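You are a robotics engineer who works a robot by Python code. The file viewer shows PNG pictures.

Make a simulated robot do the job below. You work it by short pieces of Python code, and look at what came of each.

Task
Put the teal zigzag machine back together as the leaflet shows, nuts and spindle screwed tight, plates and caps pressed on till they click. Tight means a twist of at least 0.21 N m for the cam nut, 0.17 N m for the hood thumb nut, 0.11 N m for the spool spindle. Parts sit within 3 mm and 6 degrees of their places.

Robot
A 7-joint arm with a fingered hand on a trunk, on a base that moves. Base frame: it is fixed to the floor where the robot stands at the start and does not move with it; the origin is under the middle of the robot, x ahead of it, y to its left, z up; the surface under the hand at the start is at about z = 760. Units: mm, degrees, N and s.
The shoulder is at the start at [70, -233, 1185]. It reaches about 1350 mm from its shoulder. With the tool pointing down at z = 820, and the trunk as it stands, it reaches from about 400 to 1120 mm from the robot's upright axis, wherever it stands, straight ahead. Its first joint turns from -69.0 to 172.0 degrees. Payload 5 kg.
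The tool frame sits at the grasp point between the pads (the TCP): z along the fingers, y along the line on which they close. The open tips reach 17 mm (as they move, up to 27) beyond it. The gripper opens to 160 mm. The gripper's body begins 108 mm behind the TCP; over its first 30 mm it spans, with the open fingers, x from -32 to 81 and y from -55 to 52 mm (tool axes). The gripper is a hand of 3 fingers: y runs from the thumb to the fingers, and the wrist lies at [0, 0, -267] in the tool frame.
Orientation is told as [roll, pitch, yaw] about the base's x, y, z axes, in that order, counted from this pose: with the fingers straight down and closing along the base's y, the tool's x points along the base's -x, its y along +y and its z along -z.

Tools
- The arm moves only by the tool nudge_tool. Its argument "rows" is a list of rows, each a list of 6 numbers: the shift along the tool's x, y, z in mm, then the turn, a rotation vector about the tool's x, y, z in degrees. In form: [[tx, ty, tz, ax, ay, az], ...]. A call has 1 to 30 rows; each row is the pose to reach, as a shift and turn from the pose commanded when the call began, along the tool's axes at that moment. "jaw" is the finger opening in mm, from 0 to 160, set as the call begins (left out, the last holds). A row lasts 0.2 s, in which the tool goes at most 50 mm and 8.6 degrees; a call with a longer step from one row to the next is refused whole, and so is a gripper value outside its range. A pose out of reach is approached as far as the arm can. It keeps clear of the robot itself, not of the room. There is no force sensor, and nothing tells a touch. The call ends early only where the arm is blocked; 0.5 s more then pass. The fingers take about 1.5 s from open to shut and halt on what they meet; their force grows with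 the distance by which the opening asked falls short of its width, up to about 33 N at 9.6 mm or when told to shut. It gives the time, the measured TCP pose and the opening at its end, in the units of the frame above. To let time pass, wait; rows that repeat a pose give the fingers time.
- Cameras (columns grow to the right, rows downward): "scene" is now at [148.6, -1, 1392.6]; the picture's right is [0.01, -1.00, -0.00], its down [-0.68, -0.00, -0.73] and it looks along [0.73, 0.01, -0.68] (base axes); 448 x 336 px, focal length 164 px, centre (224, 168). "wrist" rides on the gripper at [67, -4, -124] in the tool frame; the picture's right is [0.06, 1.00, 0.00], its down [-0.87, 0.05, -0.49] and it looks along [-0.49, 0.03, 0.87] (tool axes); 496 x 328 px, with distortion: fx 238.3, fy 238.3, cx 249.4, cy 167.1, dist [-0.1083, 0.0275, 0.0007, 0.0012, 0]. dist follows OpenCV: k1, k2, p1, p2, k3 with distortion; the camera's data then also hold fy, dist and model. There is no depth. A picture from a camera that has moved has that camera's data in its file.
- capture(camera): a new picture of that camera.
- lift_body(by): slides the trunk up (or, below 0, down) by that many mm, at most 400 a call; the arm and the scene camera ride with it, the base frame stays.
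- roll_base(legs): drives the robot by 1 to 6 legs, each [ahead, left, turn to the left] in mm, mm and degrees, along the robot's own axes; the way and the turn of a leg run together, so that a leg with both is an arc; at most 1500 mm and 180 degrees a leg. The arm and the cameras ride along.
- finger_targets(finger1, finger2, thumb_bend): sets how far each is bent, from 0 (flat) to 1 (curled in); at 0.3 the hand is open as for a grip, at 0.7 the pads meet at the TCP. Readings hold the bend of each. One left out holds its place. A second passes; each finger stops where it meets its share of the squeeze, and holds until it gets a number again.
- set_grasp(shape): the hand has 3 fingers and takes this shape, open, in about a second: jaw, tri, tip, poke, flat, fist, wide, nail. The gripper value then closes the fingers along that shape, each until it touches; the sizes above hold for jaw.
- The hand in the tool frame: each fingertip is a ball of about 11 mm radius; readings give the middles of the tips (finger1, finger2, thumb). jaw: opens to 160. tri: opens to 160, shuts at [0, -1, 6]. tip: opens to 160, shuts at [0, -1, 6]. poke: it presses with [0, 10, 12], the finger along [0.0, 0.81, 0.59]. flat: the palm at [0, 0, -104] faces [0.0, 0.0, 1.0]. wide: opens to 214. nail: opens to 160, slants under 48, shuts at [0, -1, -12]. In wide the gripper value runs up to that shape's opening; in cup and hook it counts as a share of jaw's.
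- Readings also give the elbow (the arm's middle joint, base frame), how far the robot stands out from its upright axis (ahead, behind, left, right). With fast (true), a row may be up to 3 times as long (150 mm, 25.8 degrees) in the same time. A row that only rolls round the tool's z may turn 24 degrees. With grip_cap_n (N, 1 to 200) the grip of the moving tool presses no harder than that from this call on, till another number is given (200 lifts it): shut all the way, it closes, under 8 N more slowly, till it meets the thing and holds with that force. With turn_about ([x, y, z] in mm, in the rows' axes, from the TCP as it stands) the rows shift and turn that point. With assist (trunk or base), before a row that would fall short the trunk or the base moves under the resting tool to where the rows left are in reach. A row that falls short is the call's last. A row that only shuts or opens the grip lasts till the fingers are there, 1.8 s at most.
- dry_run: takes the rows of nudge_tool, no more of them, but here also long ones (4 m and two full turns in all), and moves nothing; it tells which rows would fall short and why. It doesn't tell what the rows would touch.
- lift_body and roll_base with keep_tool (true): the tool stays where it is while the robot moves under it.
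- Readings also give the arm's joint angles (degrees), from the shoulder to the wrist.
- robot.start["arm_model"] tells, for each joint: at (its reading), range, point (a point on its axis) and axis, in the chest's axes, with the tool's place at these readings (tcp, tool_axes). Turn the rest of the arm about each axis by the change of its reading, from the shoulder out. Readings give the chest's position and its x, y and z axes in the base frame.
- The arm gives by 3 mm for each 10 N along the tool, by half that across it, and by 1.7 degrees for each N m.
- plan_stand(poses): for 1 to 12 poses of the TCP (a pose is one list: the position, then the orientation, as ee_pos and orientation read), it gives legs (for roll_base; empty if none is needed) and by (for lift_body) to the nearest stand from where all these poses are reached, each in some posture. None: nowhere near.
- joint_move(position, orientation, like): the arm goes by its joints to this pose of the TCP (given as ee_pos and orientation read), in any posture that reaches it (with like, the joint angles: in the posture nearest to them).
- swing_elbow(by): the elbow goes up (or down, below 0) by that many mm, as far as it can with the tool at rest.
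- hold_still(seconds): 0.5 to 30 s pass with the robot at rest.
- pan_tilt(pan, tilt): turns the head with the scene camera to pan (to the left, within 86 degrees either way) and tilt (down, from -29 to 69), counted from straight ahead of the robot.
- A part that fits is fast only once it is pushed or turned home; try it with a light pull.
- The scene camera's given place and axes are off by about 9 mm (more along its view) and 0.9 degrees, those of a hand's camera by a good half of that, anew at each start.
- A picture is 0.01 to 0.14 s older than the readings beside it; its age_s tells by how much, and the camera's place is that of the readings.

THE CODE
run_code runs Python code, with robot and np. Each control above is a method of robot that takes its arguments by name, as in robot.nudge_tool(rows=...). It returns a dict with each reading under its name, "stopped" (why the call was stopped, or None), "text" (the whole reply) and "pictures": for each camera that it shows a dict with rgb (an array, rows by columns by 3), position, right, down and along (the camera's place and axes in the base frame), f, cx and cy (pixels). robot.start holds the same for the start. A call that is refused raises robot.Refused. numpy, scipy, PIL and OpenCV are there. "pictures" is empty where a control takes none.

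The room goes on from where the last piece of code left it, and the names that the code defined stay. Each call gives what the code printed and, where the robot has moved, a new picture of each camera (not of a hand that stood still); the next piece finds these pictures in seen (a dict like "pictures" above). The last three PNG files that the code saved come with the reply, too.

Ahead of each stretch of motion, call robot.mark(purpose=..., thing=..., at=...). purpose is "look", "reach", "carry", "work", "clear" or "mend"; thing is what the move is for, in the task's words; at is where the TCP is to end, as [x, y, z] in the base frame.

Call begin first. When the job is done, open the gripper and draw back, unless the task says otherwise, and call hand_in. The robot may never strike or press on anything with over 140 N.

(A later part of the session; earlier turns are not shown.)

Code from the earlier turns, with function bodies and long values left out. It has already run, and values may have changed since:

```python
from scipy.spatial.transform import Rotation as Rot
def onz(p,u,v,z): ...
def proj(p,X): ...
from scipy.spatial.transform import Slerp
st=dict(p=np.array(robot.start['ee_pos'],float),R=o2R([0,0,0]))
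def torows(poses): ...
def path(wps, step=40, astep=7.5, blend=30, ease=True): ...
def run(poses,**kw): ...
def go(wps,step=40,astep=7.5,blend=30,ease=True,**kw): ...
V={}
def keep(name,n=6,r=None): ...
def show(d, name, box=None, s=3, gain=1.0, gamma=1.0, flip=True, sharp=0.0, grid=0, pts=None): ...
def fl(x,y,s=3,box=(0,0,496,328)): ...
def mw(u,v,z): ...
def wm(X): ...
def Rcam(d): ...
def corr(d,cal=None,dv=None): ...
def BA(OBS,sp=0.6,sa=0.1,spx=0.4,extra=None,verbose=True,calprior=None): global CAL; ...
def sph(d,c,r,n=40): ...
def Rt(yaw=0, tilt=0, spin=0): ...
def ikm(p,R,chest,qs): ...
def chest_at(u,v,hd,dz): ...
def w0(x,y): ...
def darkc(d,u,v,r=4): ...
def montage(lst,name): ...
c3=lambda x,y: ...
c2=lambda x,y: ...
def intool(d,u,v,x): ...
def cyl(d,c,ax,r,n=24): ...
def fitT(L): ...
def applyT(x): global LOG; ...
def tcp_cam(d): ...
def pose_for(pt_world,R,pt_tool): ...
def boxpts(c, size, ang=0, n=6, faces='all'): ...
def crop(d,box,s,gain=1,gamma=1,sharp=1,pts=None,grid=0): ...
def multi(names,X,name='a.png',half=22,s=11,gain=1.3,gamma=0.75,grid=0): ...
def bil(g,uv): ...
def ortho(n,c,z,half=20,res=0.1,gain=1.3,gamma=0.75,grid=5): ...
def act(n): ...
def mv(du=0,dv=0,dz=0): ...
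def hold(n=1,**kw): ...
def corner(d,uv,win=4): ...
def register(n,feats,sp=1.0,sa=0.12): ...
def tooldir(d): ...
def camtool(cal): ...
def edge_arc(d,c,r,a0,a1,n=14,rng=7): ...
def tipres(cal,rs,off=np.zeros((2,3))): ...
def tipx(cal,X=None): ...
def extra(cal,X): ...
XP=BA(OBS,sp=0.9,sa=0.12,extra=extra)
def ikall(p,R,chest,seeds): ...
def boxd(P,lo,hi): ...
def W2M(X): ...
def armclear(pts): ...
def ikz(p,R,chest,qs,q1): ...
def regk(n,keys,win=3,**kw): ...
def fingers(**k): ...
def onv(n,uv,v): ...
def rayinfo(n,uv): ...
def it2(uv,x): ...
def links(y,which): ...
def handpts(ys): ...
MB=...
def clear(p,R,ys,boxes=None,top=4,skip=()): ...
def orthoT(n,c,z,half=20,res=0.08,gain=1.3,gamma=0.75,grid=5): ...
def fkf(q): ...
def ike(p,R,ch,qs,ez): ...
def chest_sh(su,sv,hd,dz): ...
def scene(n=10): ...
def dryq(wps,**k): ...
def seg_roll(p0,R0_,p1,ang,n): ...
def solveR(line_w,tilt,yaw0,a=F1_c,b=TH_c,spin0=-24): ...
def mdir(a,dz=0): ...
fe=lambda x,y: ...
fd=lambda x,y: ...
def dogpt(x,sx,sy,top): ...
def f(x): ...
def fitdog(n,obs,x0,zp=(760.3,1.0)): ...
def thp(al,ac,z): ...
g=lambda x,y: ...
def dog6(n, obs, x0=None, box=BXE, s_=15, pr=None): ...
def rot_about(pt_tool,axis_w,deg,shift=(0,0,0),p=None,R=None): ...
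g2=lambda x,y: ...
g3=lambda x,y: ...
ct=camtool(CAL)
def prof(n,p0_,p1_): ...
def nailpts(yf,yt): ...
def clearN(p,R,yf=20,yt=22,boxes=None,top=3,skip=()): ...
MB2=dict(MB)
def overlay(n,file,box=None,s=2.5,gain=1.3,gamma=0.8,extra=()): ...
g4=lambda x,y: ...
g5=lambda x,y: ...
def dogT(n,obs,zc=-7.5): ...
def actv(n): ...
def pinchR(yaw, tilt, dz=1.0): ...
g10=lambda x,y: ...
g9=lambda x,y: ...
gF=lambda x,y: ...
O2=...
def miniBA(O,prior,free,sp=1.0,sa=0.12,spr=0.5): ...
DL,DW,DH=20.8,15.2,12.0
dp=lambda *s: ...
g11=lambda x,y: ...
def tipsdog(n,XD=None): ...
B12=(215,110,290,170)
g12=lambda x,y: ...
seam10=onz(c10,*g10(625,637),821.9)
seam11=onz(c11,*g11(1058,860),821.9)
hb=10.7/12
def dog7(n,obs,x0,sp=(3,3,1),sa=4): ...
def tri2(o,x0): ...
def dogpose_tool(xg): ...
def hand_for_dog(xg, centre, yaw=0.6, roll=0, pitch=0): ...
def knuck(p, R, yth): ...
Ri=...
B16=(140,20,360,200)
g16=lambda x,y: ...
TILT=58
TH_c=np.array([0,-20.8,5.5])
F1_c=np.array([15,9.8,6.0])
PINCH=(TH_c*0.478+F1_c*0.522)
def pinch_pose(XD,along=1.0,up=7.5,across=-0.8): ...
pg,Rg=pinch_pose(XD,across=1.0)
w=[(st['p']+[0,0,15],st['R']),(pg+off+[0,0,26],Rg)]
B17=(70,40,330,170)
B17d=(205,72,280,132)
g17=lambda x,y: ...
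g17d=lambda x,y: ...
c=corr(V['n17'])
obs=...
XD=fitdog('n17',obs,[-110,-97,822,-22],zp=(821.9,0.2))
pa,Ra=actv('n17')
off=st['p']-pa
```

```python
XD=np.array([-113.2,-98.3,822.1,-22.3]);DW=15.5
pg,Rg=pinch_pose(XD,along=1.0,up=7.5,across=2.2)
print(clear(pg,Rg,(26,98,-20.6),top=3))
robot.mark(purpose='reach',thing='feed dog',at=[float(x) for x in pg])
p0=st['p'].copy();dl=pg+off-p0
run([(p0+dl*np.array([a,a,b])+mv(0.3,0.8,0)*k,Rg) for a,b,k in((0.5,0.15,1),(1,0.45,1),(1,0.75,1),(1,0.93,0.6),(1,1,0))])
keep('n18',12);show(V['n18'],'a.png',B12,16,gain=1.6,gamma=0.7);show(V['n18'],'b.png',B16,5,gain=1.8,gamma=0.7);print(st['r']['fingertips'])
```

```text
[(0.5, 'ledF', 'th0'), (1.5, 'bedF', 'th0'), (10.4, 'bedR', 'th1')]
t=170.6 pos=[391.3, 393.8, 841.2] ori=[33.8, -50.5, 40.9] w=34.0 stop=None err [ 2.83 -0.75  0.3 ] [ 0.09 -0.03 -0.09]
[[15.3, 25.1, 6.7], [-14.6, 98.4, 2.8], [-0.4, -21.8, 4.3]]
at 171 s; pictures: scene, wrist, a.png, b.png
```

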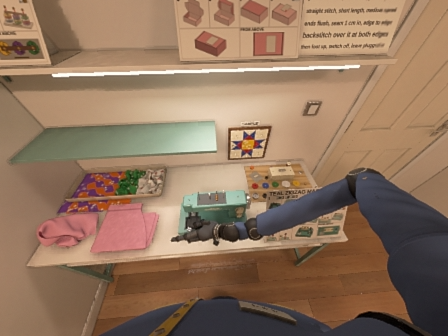

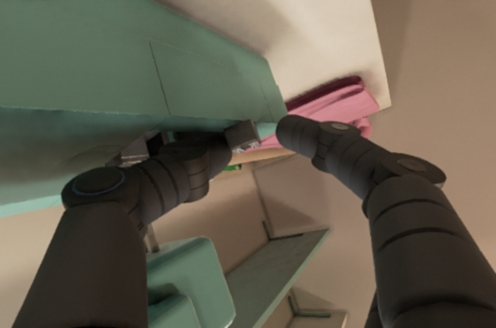

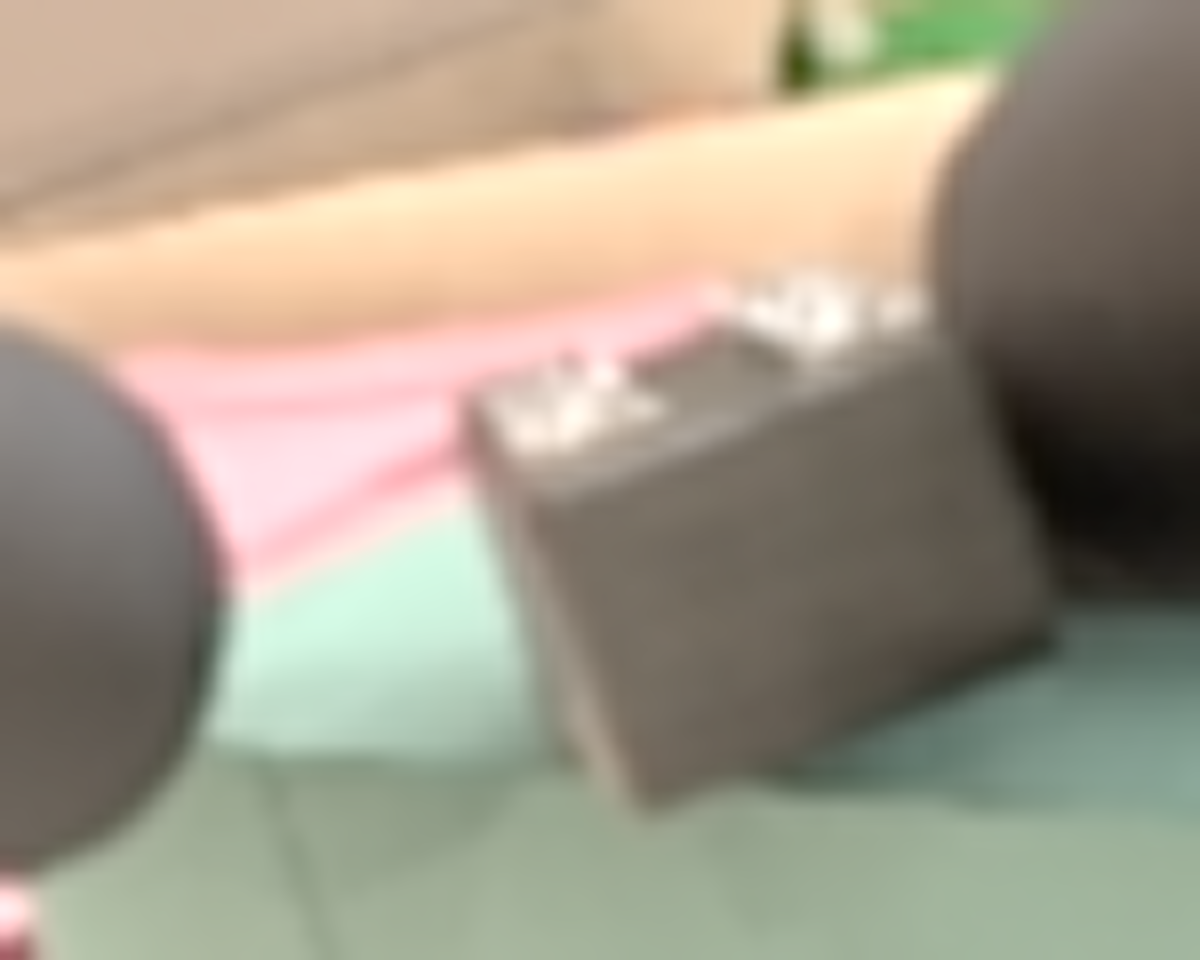

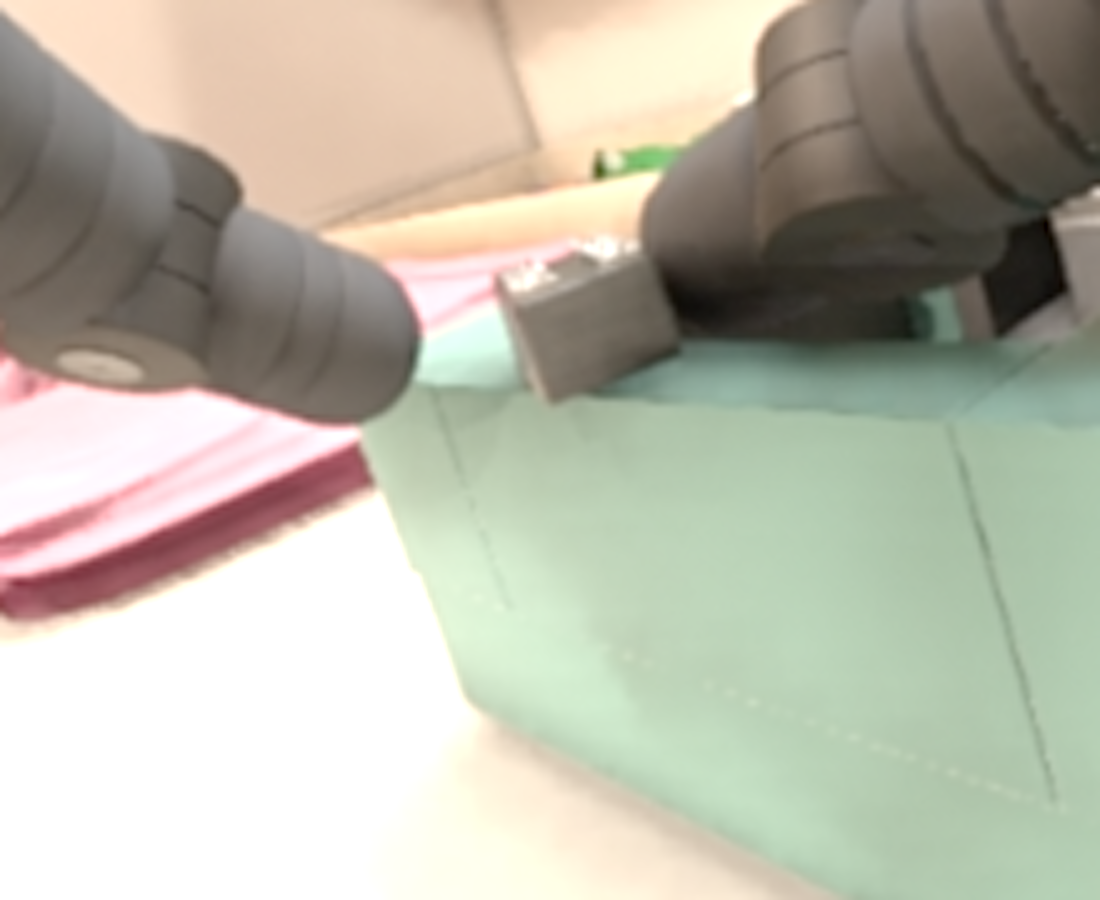

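```python
XP['seamL']=onz(corr(V['n17']),*g17(342,400),821.9);print(wm(XP['seamL']))
register('n18',[(dp(1,-1,0),g12(645,822)),(dp(1,1,0),g12(1062,652)),(dp(1,-1,hb),g12(545,505)),(dp(1,1,hb),g12(955,335)),(dp(-1,-1,hb),g12(458,400)),(XP['seamR'],g16(948,420)),(XP['seamL'],g12(265,758))])
tipsdog('n18',XD);pa,Ra=actv('n18');print(st['p']-pa)
```

```text
[-142.07 -105.72  821.9 ]
n18 dv [ 0.68 -1.4   0.32 -0.02 -0.01  0.04] res [ 0.1  0.6 -0.1  0.   0.2 -0.6 -0.8 -1.5  0.4 -2.9 -0.2  0.5  0.2  1.5]
[[ -3.5 -28.   12.2]
 [  1.5  21.2   8.9]
 [  0.4 -14.    7.4]
 [  0.5  20.1   8.4]]
[-1.86  1.49  0.17]
at 171 s; pictures: none, as the robot has not moved
```

```python
fingers(finger1=0.735)
keep('n19',12);show(V['n19'],'a.png',B12,16,gain=1.6,gamma=0.7)
```

```text
t=171.9 pos=[389.6, 394.5, 841.8] ori=[34.0, -50.4, 40.7] w=19.6 stop=None [0.72, 0.24, 0.65] [[15.1, 8.7, 3.3], [-14.6, 98.4, 2.8], [-0.5, -22.5, 5.0]]
at 172 s; pictures: scene, wrist, a.png
```

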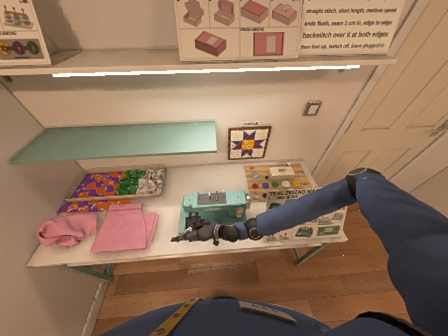

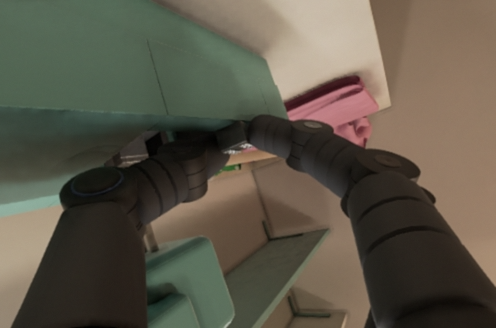

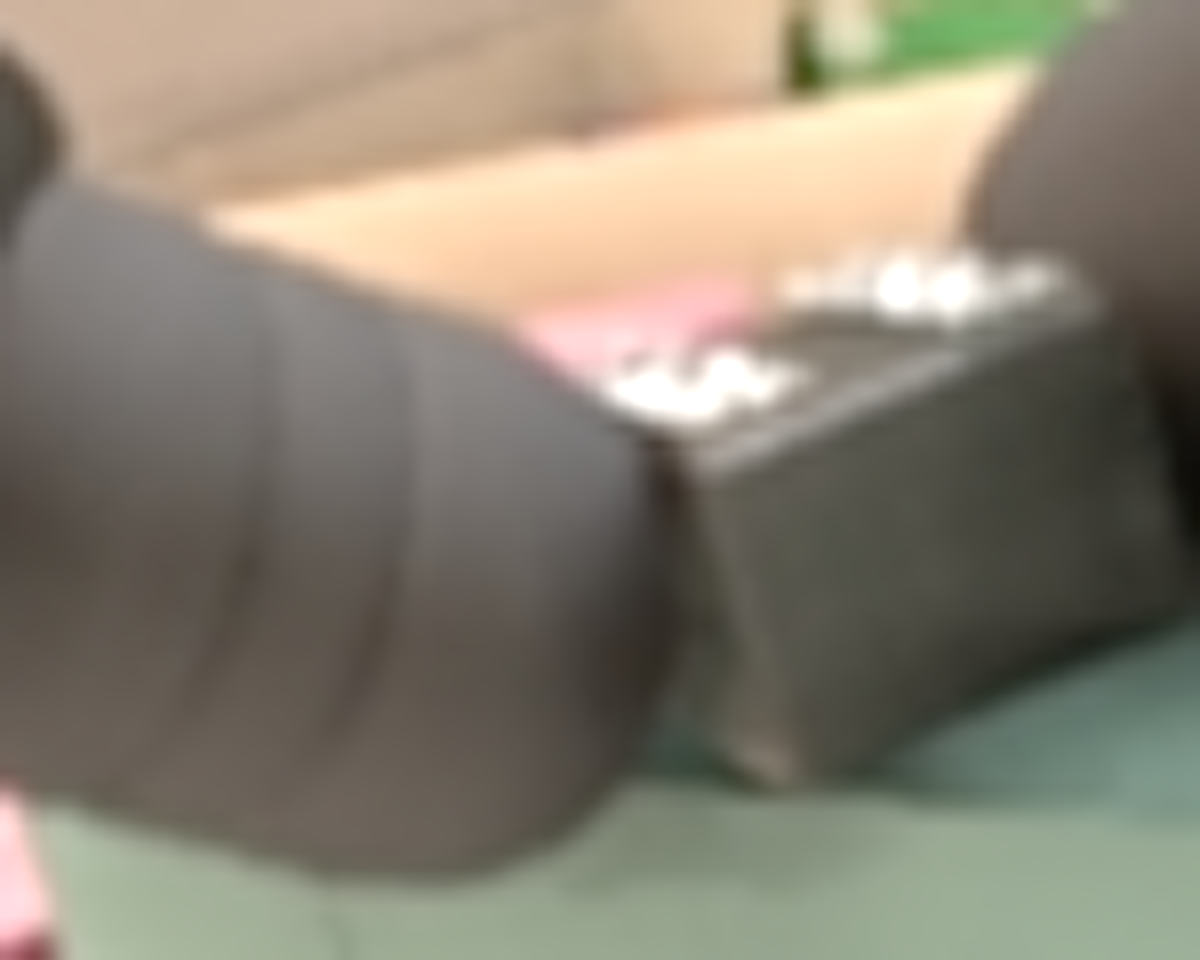

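```python
robot.mark(purpose='carry',thing='feed dog',at=[float(x) for x in pose_for(mw(-99.2,3,831),Ri,PINCH)[0]])
p0=st['p'].copy()
run([(p0+[0,0,dz],st['R']) for dz in(1.5,4.5,9,12)])
print(st['r']['fingertips'],st['r']['bend'])
B20=(200,105,275,165);keep('n20',16);show(V['n20'],'a.png',B20,16,gain=1.8,gamma=0.7)
```

```text
t=173.2 pos=[390.0, 393.7, 853.1] ori=[33.8, -50.4, 40.8] w=18.1 stop=None err [ 1.53 -0.85  0.2 ] [ 0.02  0.04 -0.19]
[[14.7, 5.9, 3.0], [-14.6, 98.4, 2.8], [0.1, -24.6, 5.3]] [0.72, 0.24, 0.65]
at 173 s; pictures: scene, wrist, a.png
```

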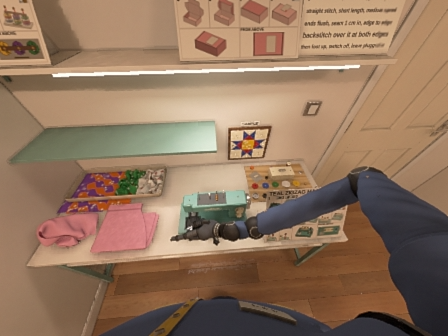

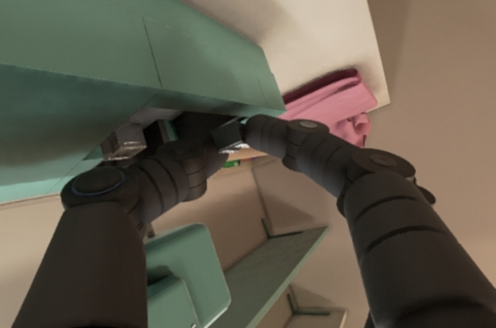

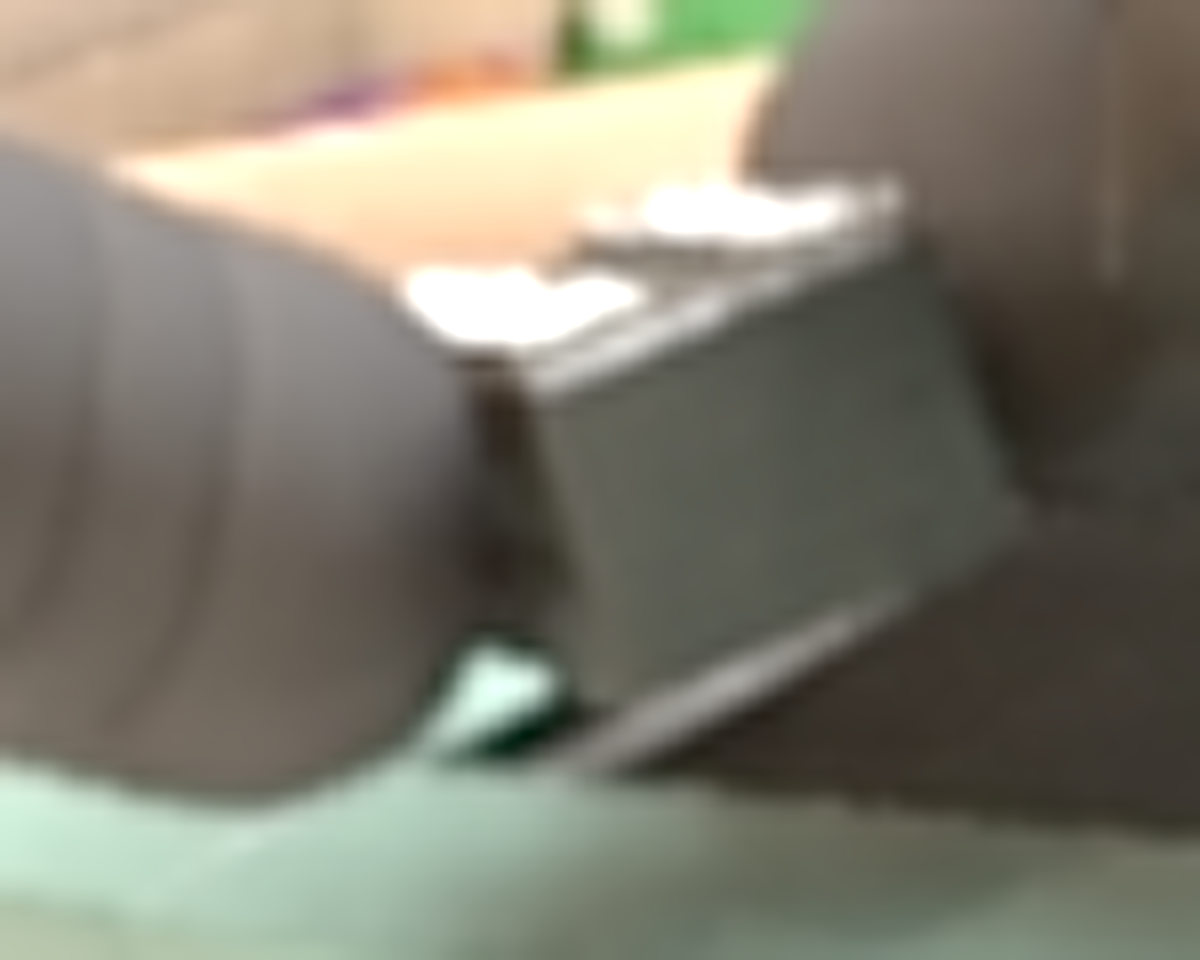

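```python
g20=lambda x,y:np.array(fl(x,y,16,B20))
DH=12.5;hb=11.3/12.5
pa,Ra=actv('n18');a=np.radians(XD[3]);Rdw=np.c_[mv(np.cos(a),np.sin(a),0),mv(-np.sin(a),np.cos(a),0),[0,0,1]]
x0=np.r_[Ra.T@(mw(XD[0],XD[1],821.9+DH/2)-pa),Rot.from_matrix(Ra.T@Rdw).as_rotvec(degrees=True)]
obs18=[((1,-1,0),g12(645,822)),((1,1,0),g12(1062,652)),((1,-1,hb),g12(545,505)),((1,1,hb),g12(955,335)),((-1,-1,hb),g12(458,412)),((-0.93,0.36,1),g12(715,305))]
x18=dog7('n18',obs18,x0,sp=(1,1,0.7),sa=1.5)
obs=[((1,-1,0),g20(625,728)),((1,1,0),g20(1035,528)),((1,-1,hb),g20(528,385)),((1,1,hb),g20(920,228)),((-0.93,-1,1),g20(398,275)),((-0.93,0.36,1),g20(578,210))]
x1=x18.copy();x1[:3]+=Rot.from_rotvec(x18[3:],degrees=True).as_matrix()@np.array([1.2,4,0])
xg=dog7('n20',obs,x1,sp=(3,2,1),sa=10)
c_,Rd=dogpose_tool(xg)
show(V['n20'],'a.png',B20,16,gain=1.8,gamma=0.7,pts=[proj(ct,c_+Rd@np.array([a*DL/2,b*DW/2,(t-0.5)*DH]))[0] for a in(-1,1) for b in(-1,1) for t in(0,hb,1)])
tp=V['n20']['tips']
for roll in(0,3):
  for pitch in (0,-4):
    p,R=hand_for_dog(xg,mw(-99.2,3.8,829.5),roll=roll,pitch=pitch)
    print(roll,pitch,'tilt',np.degrees(np.arccos(-R[2,2])).round(1),[wm(p+R@t).round(1) for t in tp[[0,2]]],clear(p,R,(6,98,-24.6),top=7),knuck(p,R,-24.6))
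```

```text
n18 change [-0.07  0.37  0.29  0.81  1.02 -1.91] res [-0.1  1.2 -0.7  0.2  1.4  0.3 -1.3 -1.3 -0.4 -1.4  1.2  0.7]
  tool centre [ 9.55 -3.48  6.99]  world axes rows(long,across,up)
 [[ 0.91 -0.41 -0.02]
 [ 0.41  0.91  0.01]
 [ 0.01 -0.02  1.  ]]
   tip in dog frame (from base) [ -2.55 -28.37  12.43]
   tip in dog frame (from base) [ 0.88 20.87  8.58]
n20 change [-0.54  2.41 -1.22  0.44  1.56  4.87] res [-0.6  3.5  0.9 -0.6  0.9 -1.8 -1.7 -0.3  5.5 -3.  -5.   2.2]
  tool centre [ 8.16 -9.88  6.88]  world axes rows(long,across,up)
 [[ 0.94 -0.33 -0.04]
 [ 0.33  0.94  0.02]
 [ 0.03 -0.04  1.  ]]
   tip in dog frame (from base) [  1.89 -17.14   9.34]
   tip in dog frame (from base) [ 1.58 16.71  7.76]
0 0 tilt 55.6 [array([-116.3,    1.7,  832.6]), array([-82.5,   2.4, 831. ])] [(-2.0, 'foot', 'th0'), (1.0, 'ledNR', 'th0'), (2.3, 'ledNL', 'f10'), (2.9, 'bedNR', 'th0'), (4.0, 'needle', 'th0'), (4.2, 'bedNL', 'f10'), (5.8, 'head', 'f22')] [array([-74.5, -23. , 825.6]), array([-55.6, -56.2, 833.4])]
0 -4 tilt 51.6 [array([-116.3,    2. ,  832.7]), array([-82.5,   2.5, 831.1])] [(-2.0, 'foot', 'th0'), (1.1, 'ledNR', 'th0'), (1.8, 'head', 'f22'), (2.3, 'ledNL', 'f10'), (3.0, 'bedNR', 'th0'), (4.0, 'needle', 'th0'), (4.2, 'bedNL', 'f10')] [array([-74.5, -23.2, 827.5]), array([-55.6, -55.8, 837.6])]
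3 0 tilt 55.8 [array([-116.5,    1.7,  831.7]), array([-82.6,   2.4, 831.9])] [(-2.5, 'foot', 'th0'), (1.4, 'ledNL', 'f10'), (1.8, 'ledNR', 'th0'), (3.3, 'bedNL', 'f10'), (3.5, 'needle', 'th0'), (3.6, 'bedNR', 'th0'), (8.5, 'socket', 'th0')] [array([-74.4, -23. , 826.9]), array([-55.8, -56.3, 835.6])]
3 -4 tilt 51.8 [array([-116.5,    1.9,  831.8]), array([-82.6,   2.6, 832. ])] [(-2.6, 'foot', 'th0'), (1.4, 'ledNL', 'f10'), (2.0, 'ledNR', 'th0'), (3.4, 'bedNL', 'f10'), (3.4, 'needle', 'th0'), (3.7, 'bedNR', 'th0'), (6.2, 'head', 'f22')] [array([-75.9, -21.9, 828.7]), array([-57.8, -54.1, 839.8])]
at 173 s; pictures: a.png
```

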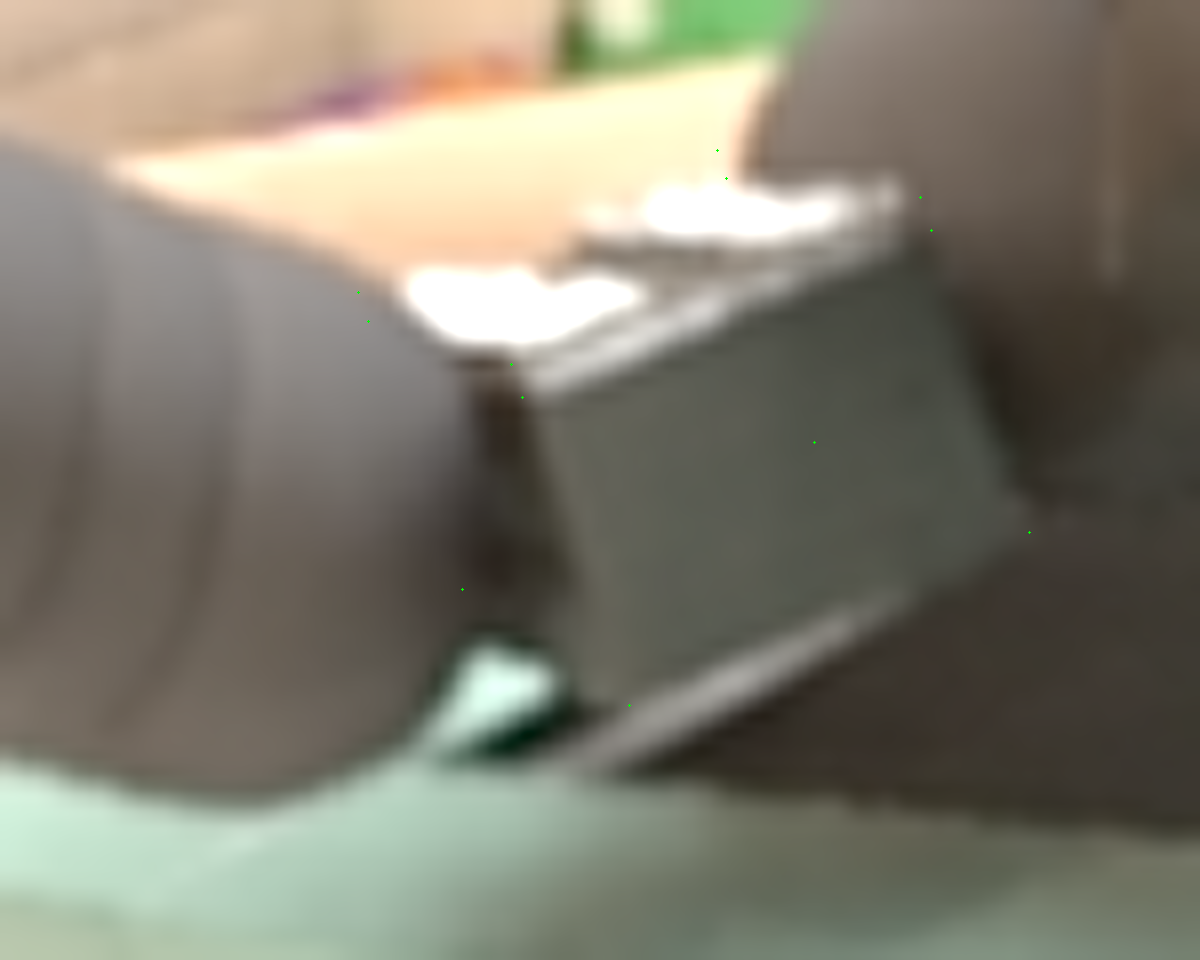

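```python
obs=[((1,-1,0),g20(622,725)),((1,1,0),g20(1035,528)),((1,-1,hb),g20(528,390)),((1,1,hb),g20(922,232)),((-0.93,0.36,1),g20(578,208)),((-1,0.36,hb),g20(568,240))]
xg=dog7('n20',obs,x1,sp=(3,2,1),sa=10)
pI,RI=hand_for_dog(xg,mw(-99.2,3.8,829.3),roll=1.5,pitch=0)
print(np.degrees(np.arccos(-RI[2,2])).round(1),clear(pI,RI,(6,98,-24.6),top=8))
c_,Rd=dogpose_tool(xg)
cur=st['p']+st['R']@c_;print(wm(cur))
Rm=Slerp([0,1],Rot.from_matrix([st['R'],RI]))
w=[pose_for(mw(-108,-92,848),Rm(0.2).as_matrix(),c_),pose_for(mw(-101,-70,848),Rm(0.75).as_matrix(),c_),pose_for(mw(-99.2,-48,843),RI,c_)]
ps=path(w,step=12,astep=4.5,blend=10);print(len(ps))
for p,R in ps: print(wm(p+R@c_).round(),clear(p,R,(6,98,-24.6),top=3,boxes=MB2))
print(robot.dry_run(rows=torows(ps+[(pI+mv(0,-25,0),RI),(pI,RI)]))['text']);print(st['r']['joint angles'])
```

```text
n20 change [ 1.11  1.27 -0.93  0.11  1.28  9.12] res [-1.4  1.8  1.7 -1.   0.6 -1.3 -0.6  0.6  0.8 -0.4 -1.2  0.3]
  tool centre [ 9.24 -9.07  5.38]  world axes rows(long,across,up)
 [[ 0.97 -0.26 -0.03]
 [ 0.26  0.97  0.02]
 [ 0.03 -0.03  1.  ]]
   tip in dog frame (from base) [ -0.81 -15.88   8.89]
   tip in dog frame (from base) [ 1.37 17.92  7.54]
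56.1 [(-1.1, 'foot', 'th0'), (0.6, 'ledNR', 'th0'), (1.8, 'ledNL', 'f10'), (2.1, 'bedNR', 'th0'), (4.1, 'bedNL', 'f10'), (5.0, 'needle', 'th0'), (7.0, 'head', 'f22'), (8.1, 'socket', 'th0')]
[-110.75  -95.49  839.72]
18
[-110.  -95.  841.] [(10.4, 'bedF', 'f10'), (12.7, 'ledF', 'th0'), (21.2, 'bedL', 'f10')]
[-109.  -94.  843.] [(12.6, 'bedF', 'f10'), (15.2, 'ledF', 'th0'), (22.5, 'bedL', 'f10')]
[-109.  -93.  846.] [(14.9, 'bedF', 'f10'), (17.6, 'ledF', 'th0'), (24.0, 'bedL', 'f10')]
[-108.  -91.  848.] [(16.6, 'bedF', 'f10'), (19.4, 'ledF', 'th0'), (25.1, 'bedL', 'f10')]
[-107.  -89.  848.] [(17.0, 'bedF', 'f10'), (20.2, 'ledF', 'th0'), (25.4, 'bedL', 'f10')]
[-106.  -87.  848.] [(17.0, 'bedF', 'f10'), (20.1, 'ledF', 'f10'), (24.9, 'ledL', 'f10')]
[-105.  -85.  848.] [(17.0, 'bedF', 'f10'), (19.6, 'ledF', 'f10'), (24.4, 'ledL', 'f10')]
[-105.  -82.  848.] [(17.0, 'bedF', 'f10'), (19.4, 'ledF', 'f10'), (24.2, 'ledL', 'f10')]
[-104.  -80.  848.] [(17.1, 'bedF', 'f10'), (19.3, 'ledF', 'f10'), (24.3, 'ledL', 'f10')]
[-103.  -78.  848.] [(17.7, 'bedF', 'f10'), (19.4, 'ledF', 'f10'), (24.4, 'ledL', 'f10')]
[-102.  -75.  848.] [(18.7, 'bedF', 'f10'), (19.7, 'ledF', 'f10'), (24.5, 'ledL', 'f10')]
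[-102.  -73.  848.] [(20.0, 'bedF', 'f10'), (20.5, 'ledF', 'f10'), (24.6, 'ledL', 'f10')]
[-101.  -70.  848.] [(21.7, 'ledF', 'f10'), (21.8, 'bedF', 'f10'), (24.6, 'ledL', 'f10')]
[-101.  -66.  847.] [(23.4, 'ledF', 'f10'), (24.2, 'ledL', 'f10'), (24.3, 'bedF', 'f10')]
[-100.  -61.  846.] [(23.1, 'ledR', 'th0'), (23.4, 'ledL', 'f10'), (24.7, 'bedR', 'th0')]
[-100.  -56.  845.] [(21.9, 'ledR', 'th0'), (22.7, 'ledL', 'f10'), (23.5, 'bedR', 'th0')]
[-99. -51. 844.] [(20.7, 'ledR', 'th0'), (22.0, 'ledL', 'f10'), (22.2, 'head', 'f11')]
[-99. -48. 843.] [(19.1, 'head', 'f11'), (20.1, 'ledR', 'th0'), (21.7, 'ledL', 'f10')]
every row is in reach
fingertips at the last pose, as now bent (base frame): [[490.0, 420.0, 831.0], [517.0, 497.0, 885.0], [497.0, 387.0, 831.0]]
[60.8, 30.6, -122.3, 117.4, 14.5, -27.4, -11.3]
at 173 s; pictures: scene, wrist
```

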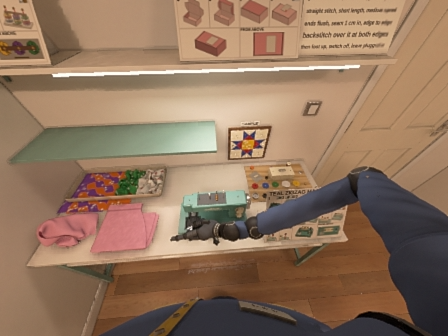

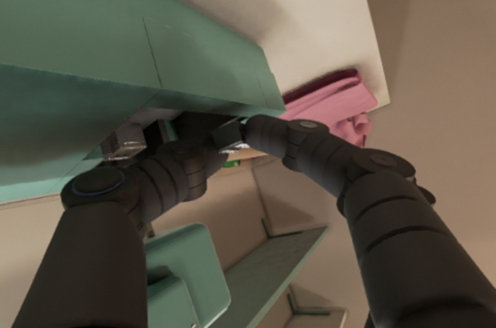

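```python
run(ps)
print(st['r']['fingertips'],st['r']['bend'],st['r']['joint angles'])
keep('n21',16);overlay('n21','a.png',(110,50,360,220),5,gain=1.6,gamma=0.7);show(V['n21'],'b.png',B20,16,gain=1.8,gamma=0.7)
```

```text
t=177.2 pos=[445.6, 397.7, 856.0] ori=[30.8, -49.3, -31.1] w=17.7 stop=None err [ 2.44  0.3  -0.06] [-0.13  0.12  0.11]
[[15.3, 7.7, 2.5], [-14.6, 98.4, 2.8], [-0.5, -21.5, 4.7]] [0.72, 0.24, 0.65] [-0.1, -2.0, -69.3, 105.0, 84.1, -36.7, -86.6]
at 177 s; pictures: scene, wrist, a.png, b.png
```

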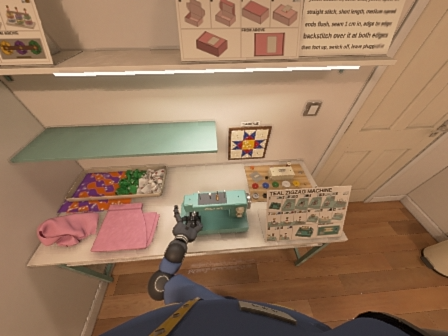

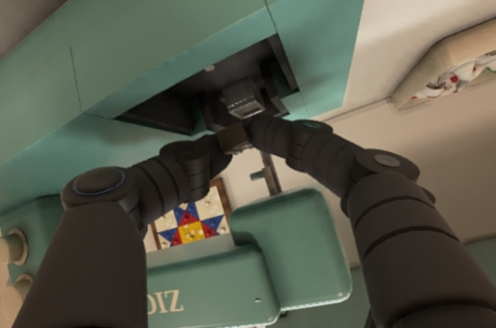

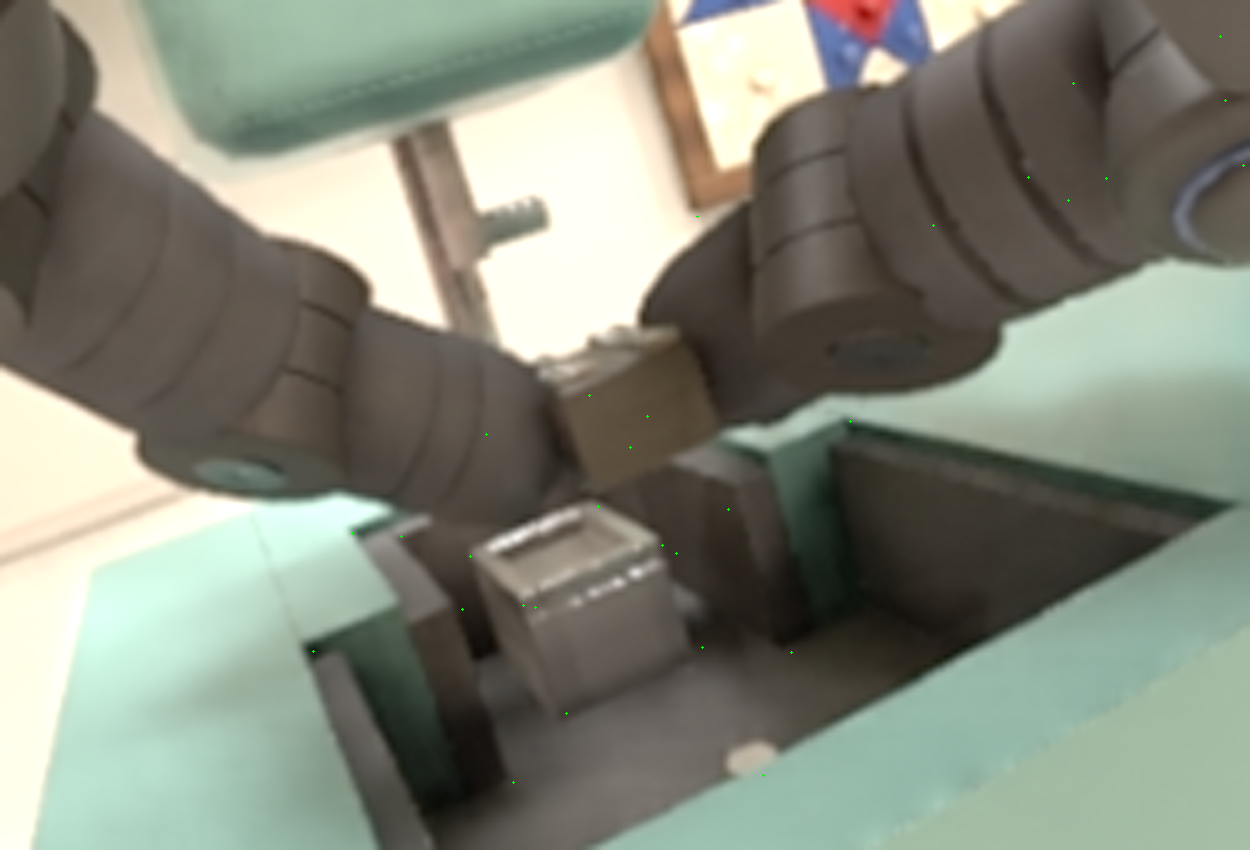

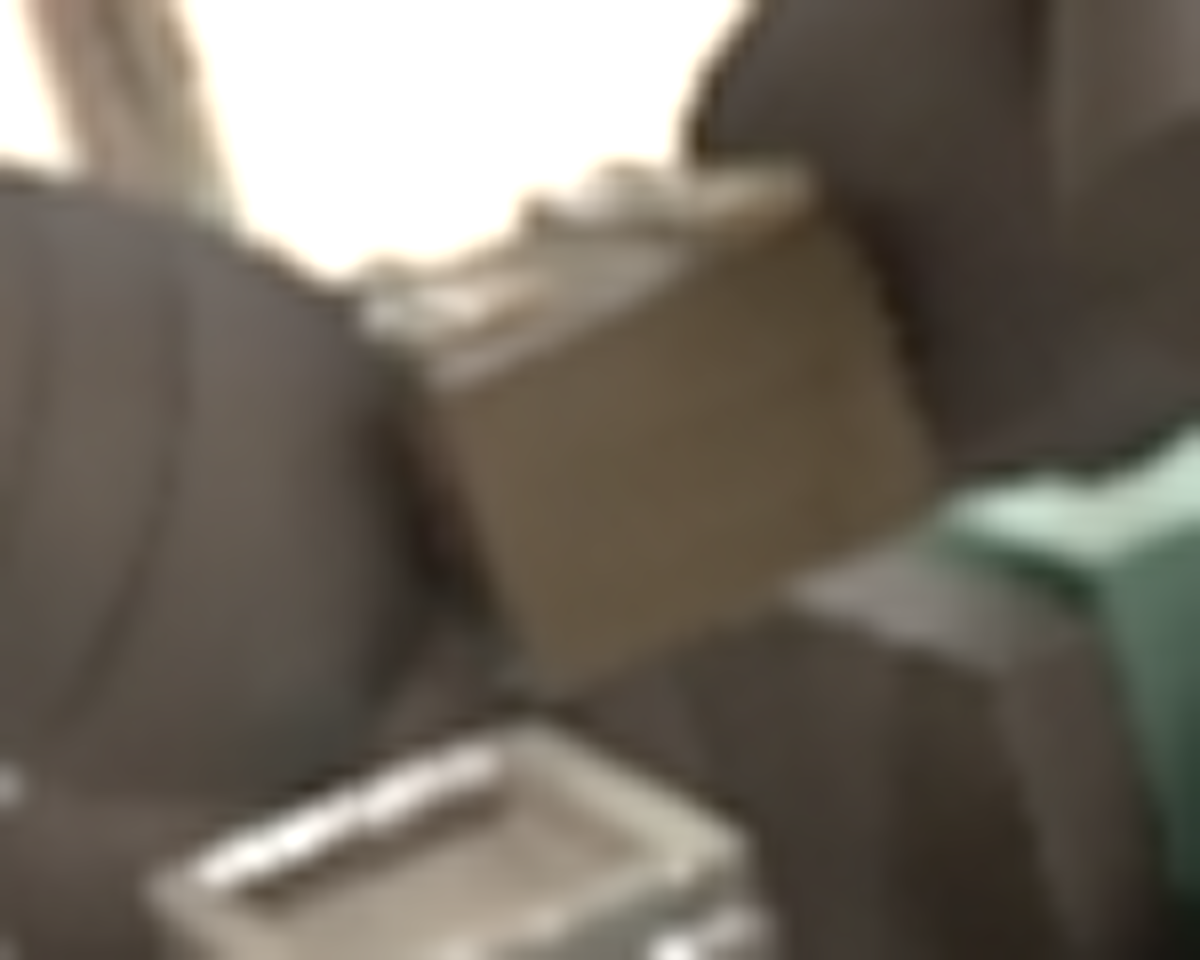

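```python
B21=(110,50,360,220);g21=lambda x,y:np.array(fl(x,y,5,B21))
O2['n17']=dict(seamR=g17(900,537),wFR=g17(981,441),wBR=g17(1234,153),nBR=g17(1228,50),nBL=g17(922,85),wBL=g17(728,176),lFLb=g17(863,327),pin=g17(860,412),tFL=g17(912,196),tFR=g17(1052,193),tBL=g17(1000,133))
O2['n21']=dict(wBL=g21(305,648),wBR=g21(846,417),nBL=g21(352,530),wFR=g21(1243,505),lFLb=g21(508,785),lFRb=g21(778,645),tFL=g21(522,595),tFR=g21(660,540),tBL=g21(472,553),tBR=g21(592,500))
O3={n:{k:v for k,v in o.items() if k[0] not in 'df' and k!='bedFL'} for n,o in O2.items()}
XB=miniBA(O3,XP,{k:mw(-99,2,813) for k in('tBL','tBR','tFR','tFL')})
obs=[((1,-1,0),g20(545,698)),((1,1,0),g20(952,505)),((1,-1,hb),g20(432,385)),((1,1,hb),g20(835,208)),((-0.93,0.36,1),g20(520,203))]
xg2=dog7('n21',obs,xg,sp=(3,2,0.7),sa=4)
```

```text
n7 [ 1.   -0.95 -0.31 -0.03 -0.01 -0.  ] rms 0.2 max tBL 0.3
n8 [ 0.64 -0.82  0.08  0.01 -0.02 -0.05] rms 0.14 max wBR 0.3
n9 [ 0.47 -1.24 -0.35 -0.05  0.    0.  ] rms 0.28 max lFRb 0.6
n10 [-0.32  0.19  0.92 -0.04  0.04  0.04] rms 0.22 max tFL 0.5
n17 [-0.4  -1.11  0.4   0.03  0.01  0.04] rms 0.23 max nBL 0.6
n21 [-0.57 -0.29 -0.66  0.05 -0.04 -0.02] rms 0.47 max lFRb 1.6
lBL [-120.6   19.4  820.1] [0.5 0.3 0.4]
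lBR [-77.6  20.7 819.1] [0.4 0.3 0.4]
lFLb [-121.6  -19.6  792.3] [0.3 0.3 0.3]
lFRb [-76.  -18.8 792.4] [0.4 0.3 0.4]
nBL [-127.2   25.8  821.4] [0.4 0.3 0.3]
nBR [-71.1  25.5 822. ] [0.4 0.2 0.3]
pin [-98.8 -54.6 799. ] [0.3 0.3 0.3]
seamR [ -56.5 -105.5  821.8] [0.3 0.4 0.4]
tBL [-110.4   18.9  812.4] [0.5 0.3 0.4]
tBR [-87.4  18.4 812.8] [1.2 0.3 0.7]
tFL [-110.4  -12.   813.3] [0.4 0.3 0.3]
tFR [-87.5 -10.6 812.6] [0.4 0.3 0.3]
wBL [-140.7  -20.   821. ] [0.4 0.4 0.3]
wBR [-57.  -20.  821.9] [0.3 0.2 0.2]
wFR [-56.7 -90.7 822.1] [0.3 0.3 0.3]
n21 change [-0.36 -2.08  1.29  1.67 -2.21 -2.58] res [-0.6 -0.1  0.1 -0.8  0.7  0.1 -0.5  0.6  0.2  0.1]
  tool centre [ 9.13 -6.69  4.74]  world axes rows(long,across,up)
 [[-0.04 -1.    0.04]
 [ 1.   -0.03  0.06]
 [-0.05  0.04  1.  ]]
   tip in dog frame (from base) [  0.38 -15.64   8.53]
   tip in dog frame (from base) [ 0.14 17.62  7.61]
at 177 s; pictures: none, as the robot has not moved
```

```python
for k in ('tBL','tBR','tFL','tFR','wBL','nBL','nBR','lFLb','lFRb','wFR','wBR','seamR'): XP[k]=XB[k]
xg=xg2;c_,Rd=dogpose_tool(xg);tp=V['n21']['tips']
pa,Ra=actv('n21');off=st['p']-pa;Qoff=st['R']@Ra.T;print(off,Rot.from_matrix(Qoff).as_rotvec(degrees=True))
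pI,RI=hand_for_dog(xg,mw(-98.9,3.7,829.2),yaw=0.6,roll=1.5,pitch=0)
print(np.degrees(np.arccos(-RI[2,2])).round(1),[wm(pI+RI@t).round(1) for t in tp[[0,2]]],clear(pI,RI,(7.7,98,-21.5),top=8),knuck(pI,RI,-21.5))
w=[(pI+off+mv(0,-28,0.3),RI)]
print(dryq(w+[(pI+off,RI)],step=8))
go(w,step=8)
print(st['r']['fingertips'],st['r']['joint angles'])
keep('n22',16);overlay('n22','a.png',B21,5,gain=1.6,gamma=0.7);show(V['n22'],'b.png',B20,16,gain=1.8,gamma=0.7)
```

```text
[-2.28  0.75  0.57] [ 0.16 -0.04 -0.09]
58.0 [array([-114.6,    3.2,  831.1]), array([-81.3,   3.7, 831. ])] [(-0.9, 'foot', 'th0'), (0.1, 'ledNR', 'th0'), (1.8, 'bedNR', 'th0'), (2.0, 'ledNL', 'f10'), (4.1, 'head', 'f22'), (4.5, 'bedNL', 'f10'), (5.1, 'needle', 'th0'), (7.3, 'socket', 'th0')] [array([-73.9, -21.1, 823.3]), array([-55.2, -55.2, 829.3])]
ok
t=178.6 pos=[466.8, 400.7, 841.7] ori=[35.2, -49.6, -32.3] w=17.7 stop=None err [ 3.14 -0.51 -0.34] [-0.01  0.   -0.38]
[[15.3, 7.7, 2.5], [-14.6, 98.4, 2.8], [-0.5, -21.5, 4.7]] [-5.1, -2.1, -61.6, 104.6, 69.7, -32.7, -81.6]
at 179 s; pictures: scene, wrist, a.png, b.png
```

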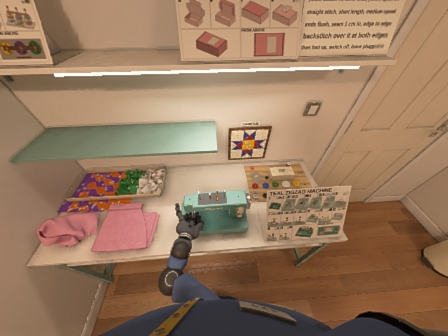

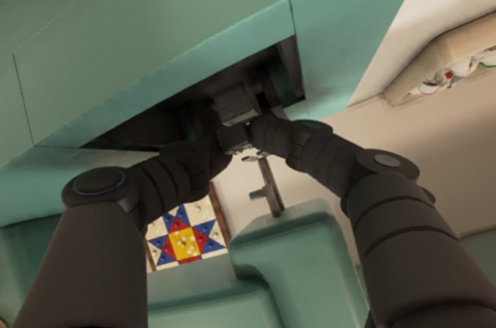

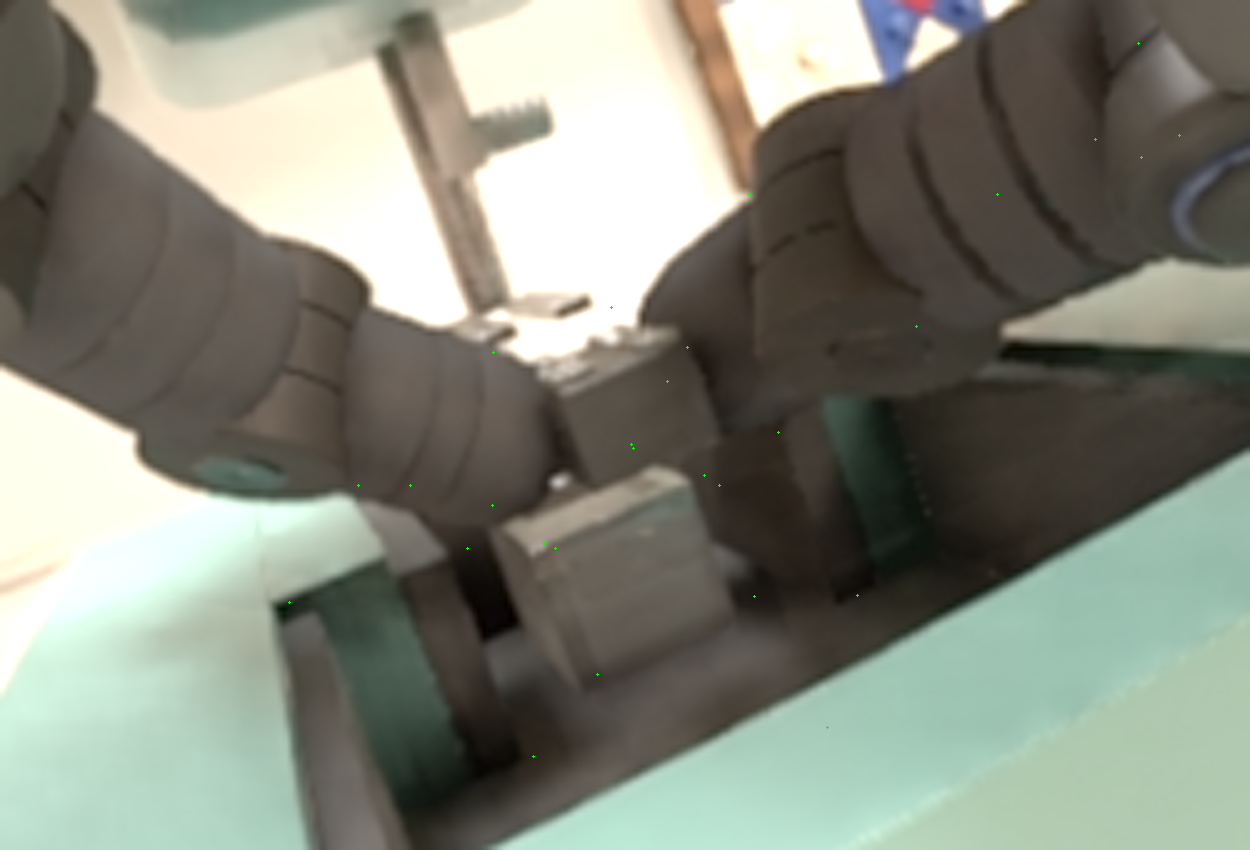

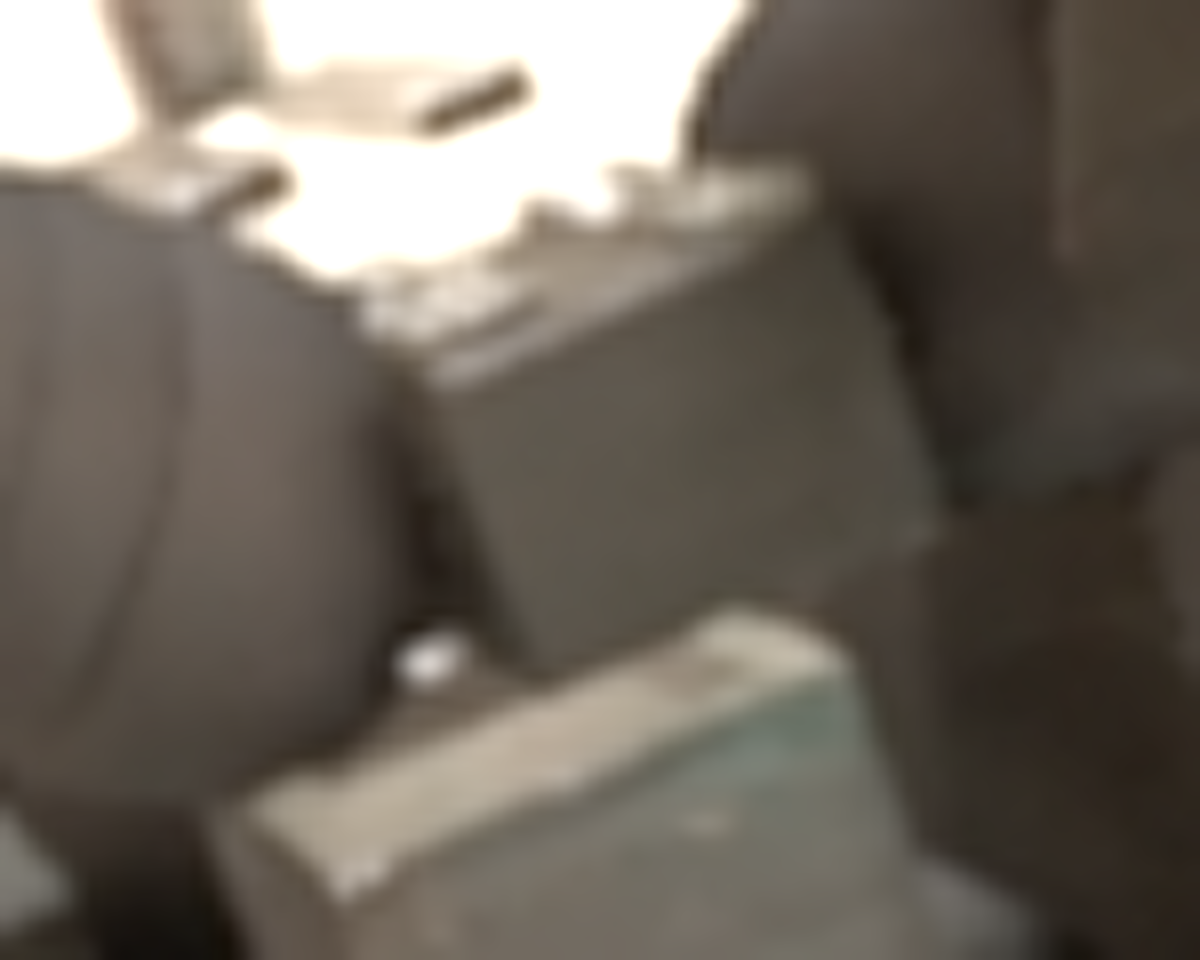

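```python
def autoreg(n,keys,guess={},win=3,r0=None,**kw):
    d=V[n];F=[]
    for k in keys:
        uv=guess[k] if k in guess else proj(corr(d),XP[k])[0]
        q=corner(d,uv,win);F.append((XP[k],q if np.linalg.norm(q-uv)<2.0 else uv));print(k,np.round(uv,1),np.round(q,1))
    register(n,F,**kw)
show(V['n22'],'a.png',(20,110,130,180),10,gain=1.8,gamma=0.7)
register('n22',[(XP['tFL'],g20(345,902)),(XP['tFR'],g20(853,668)),(XP['wBL'],g21(273,604)),(XP['lFLb'],g21(520,760)),(XP['lFRb'],g21(835,602))])
pa,Ra=actv('n22');print(wm(pa+Ra@c_),st['p']-pa)
c=corr(V['n22'])
for v in(-8.5,-7): print('foot',[wm(onv(c,*g20(*p),v)).round(1) for p in((535,95),(430,140),(292,190),(520,62))])
print([proj(c,XP[k])[0].round(1) for k in('wFR','seamR')])
```

```text
n22 dv [-0.79 -1.78  0.38 -0.07 -0.03 -0.02] res [ 0.5  1.4  0.2  0.3 -0.6 -0.8  0.2 -0.4 -1.5  0.1]
[-97.75 -23.83 829.3 ] [-3.02  1.75  0.77]
Traceback (most recent call last):
  File "code158", line 11, in <module>
    for v in(-8.5,-7): print('foot',[wm(onv(c,*g20(*p),v)).round(1) for p in((535,95),(430,140),(292,190),(520,62))])
                                        ~~~^^^^^^^^^^^^^^
TypeError: onv() takes 3 positional arguments but 4 were given
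at 179 s; pictures: a.png
```

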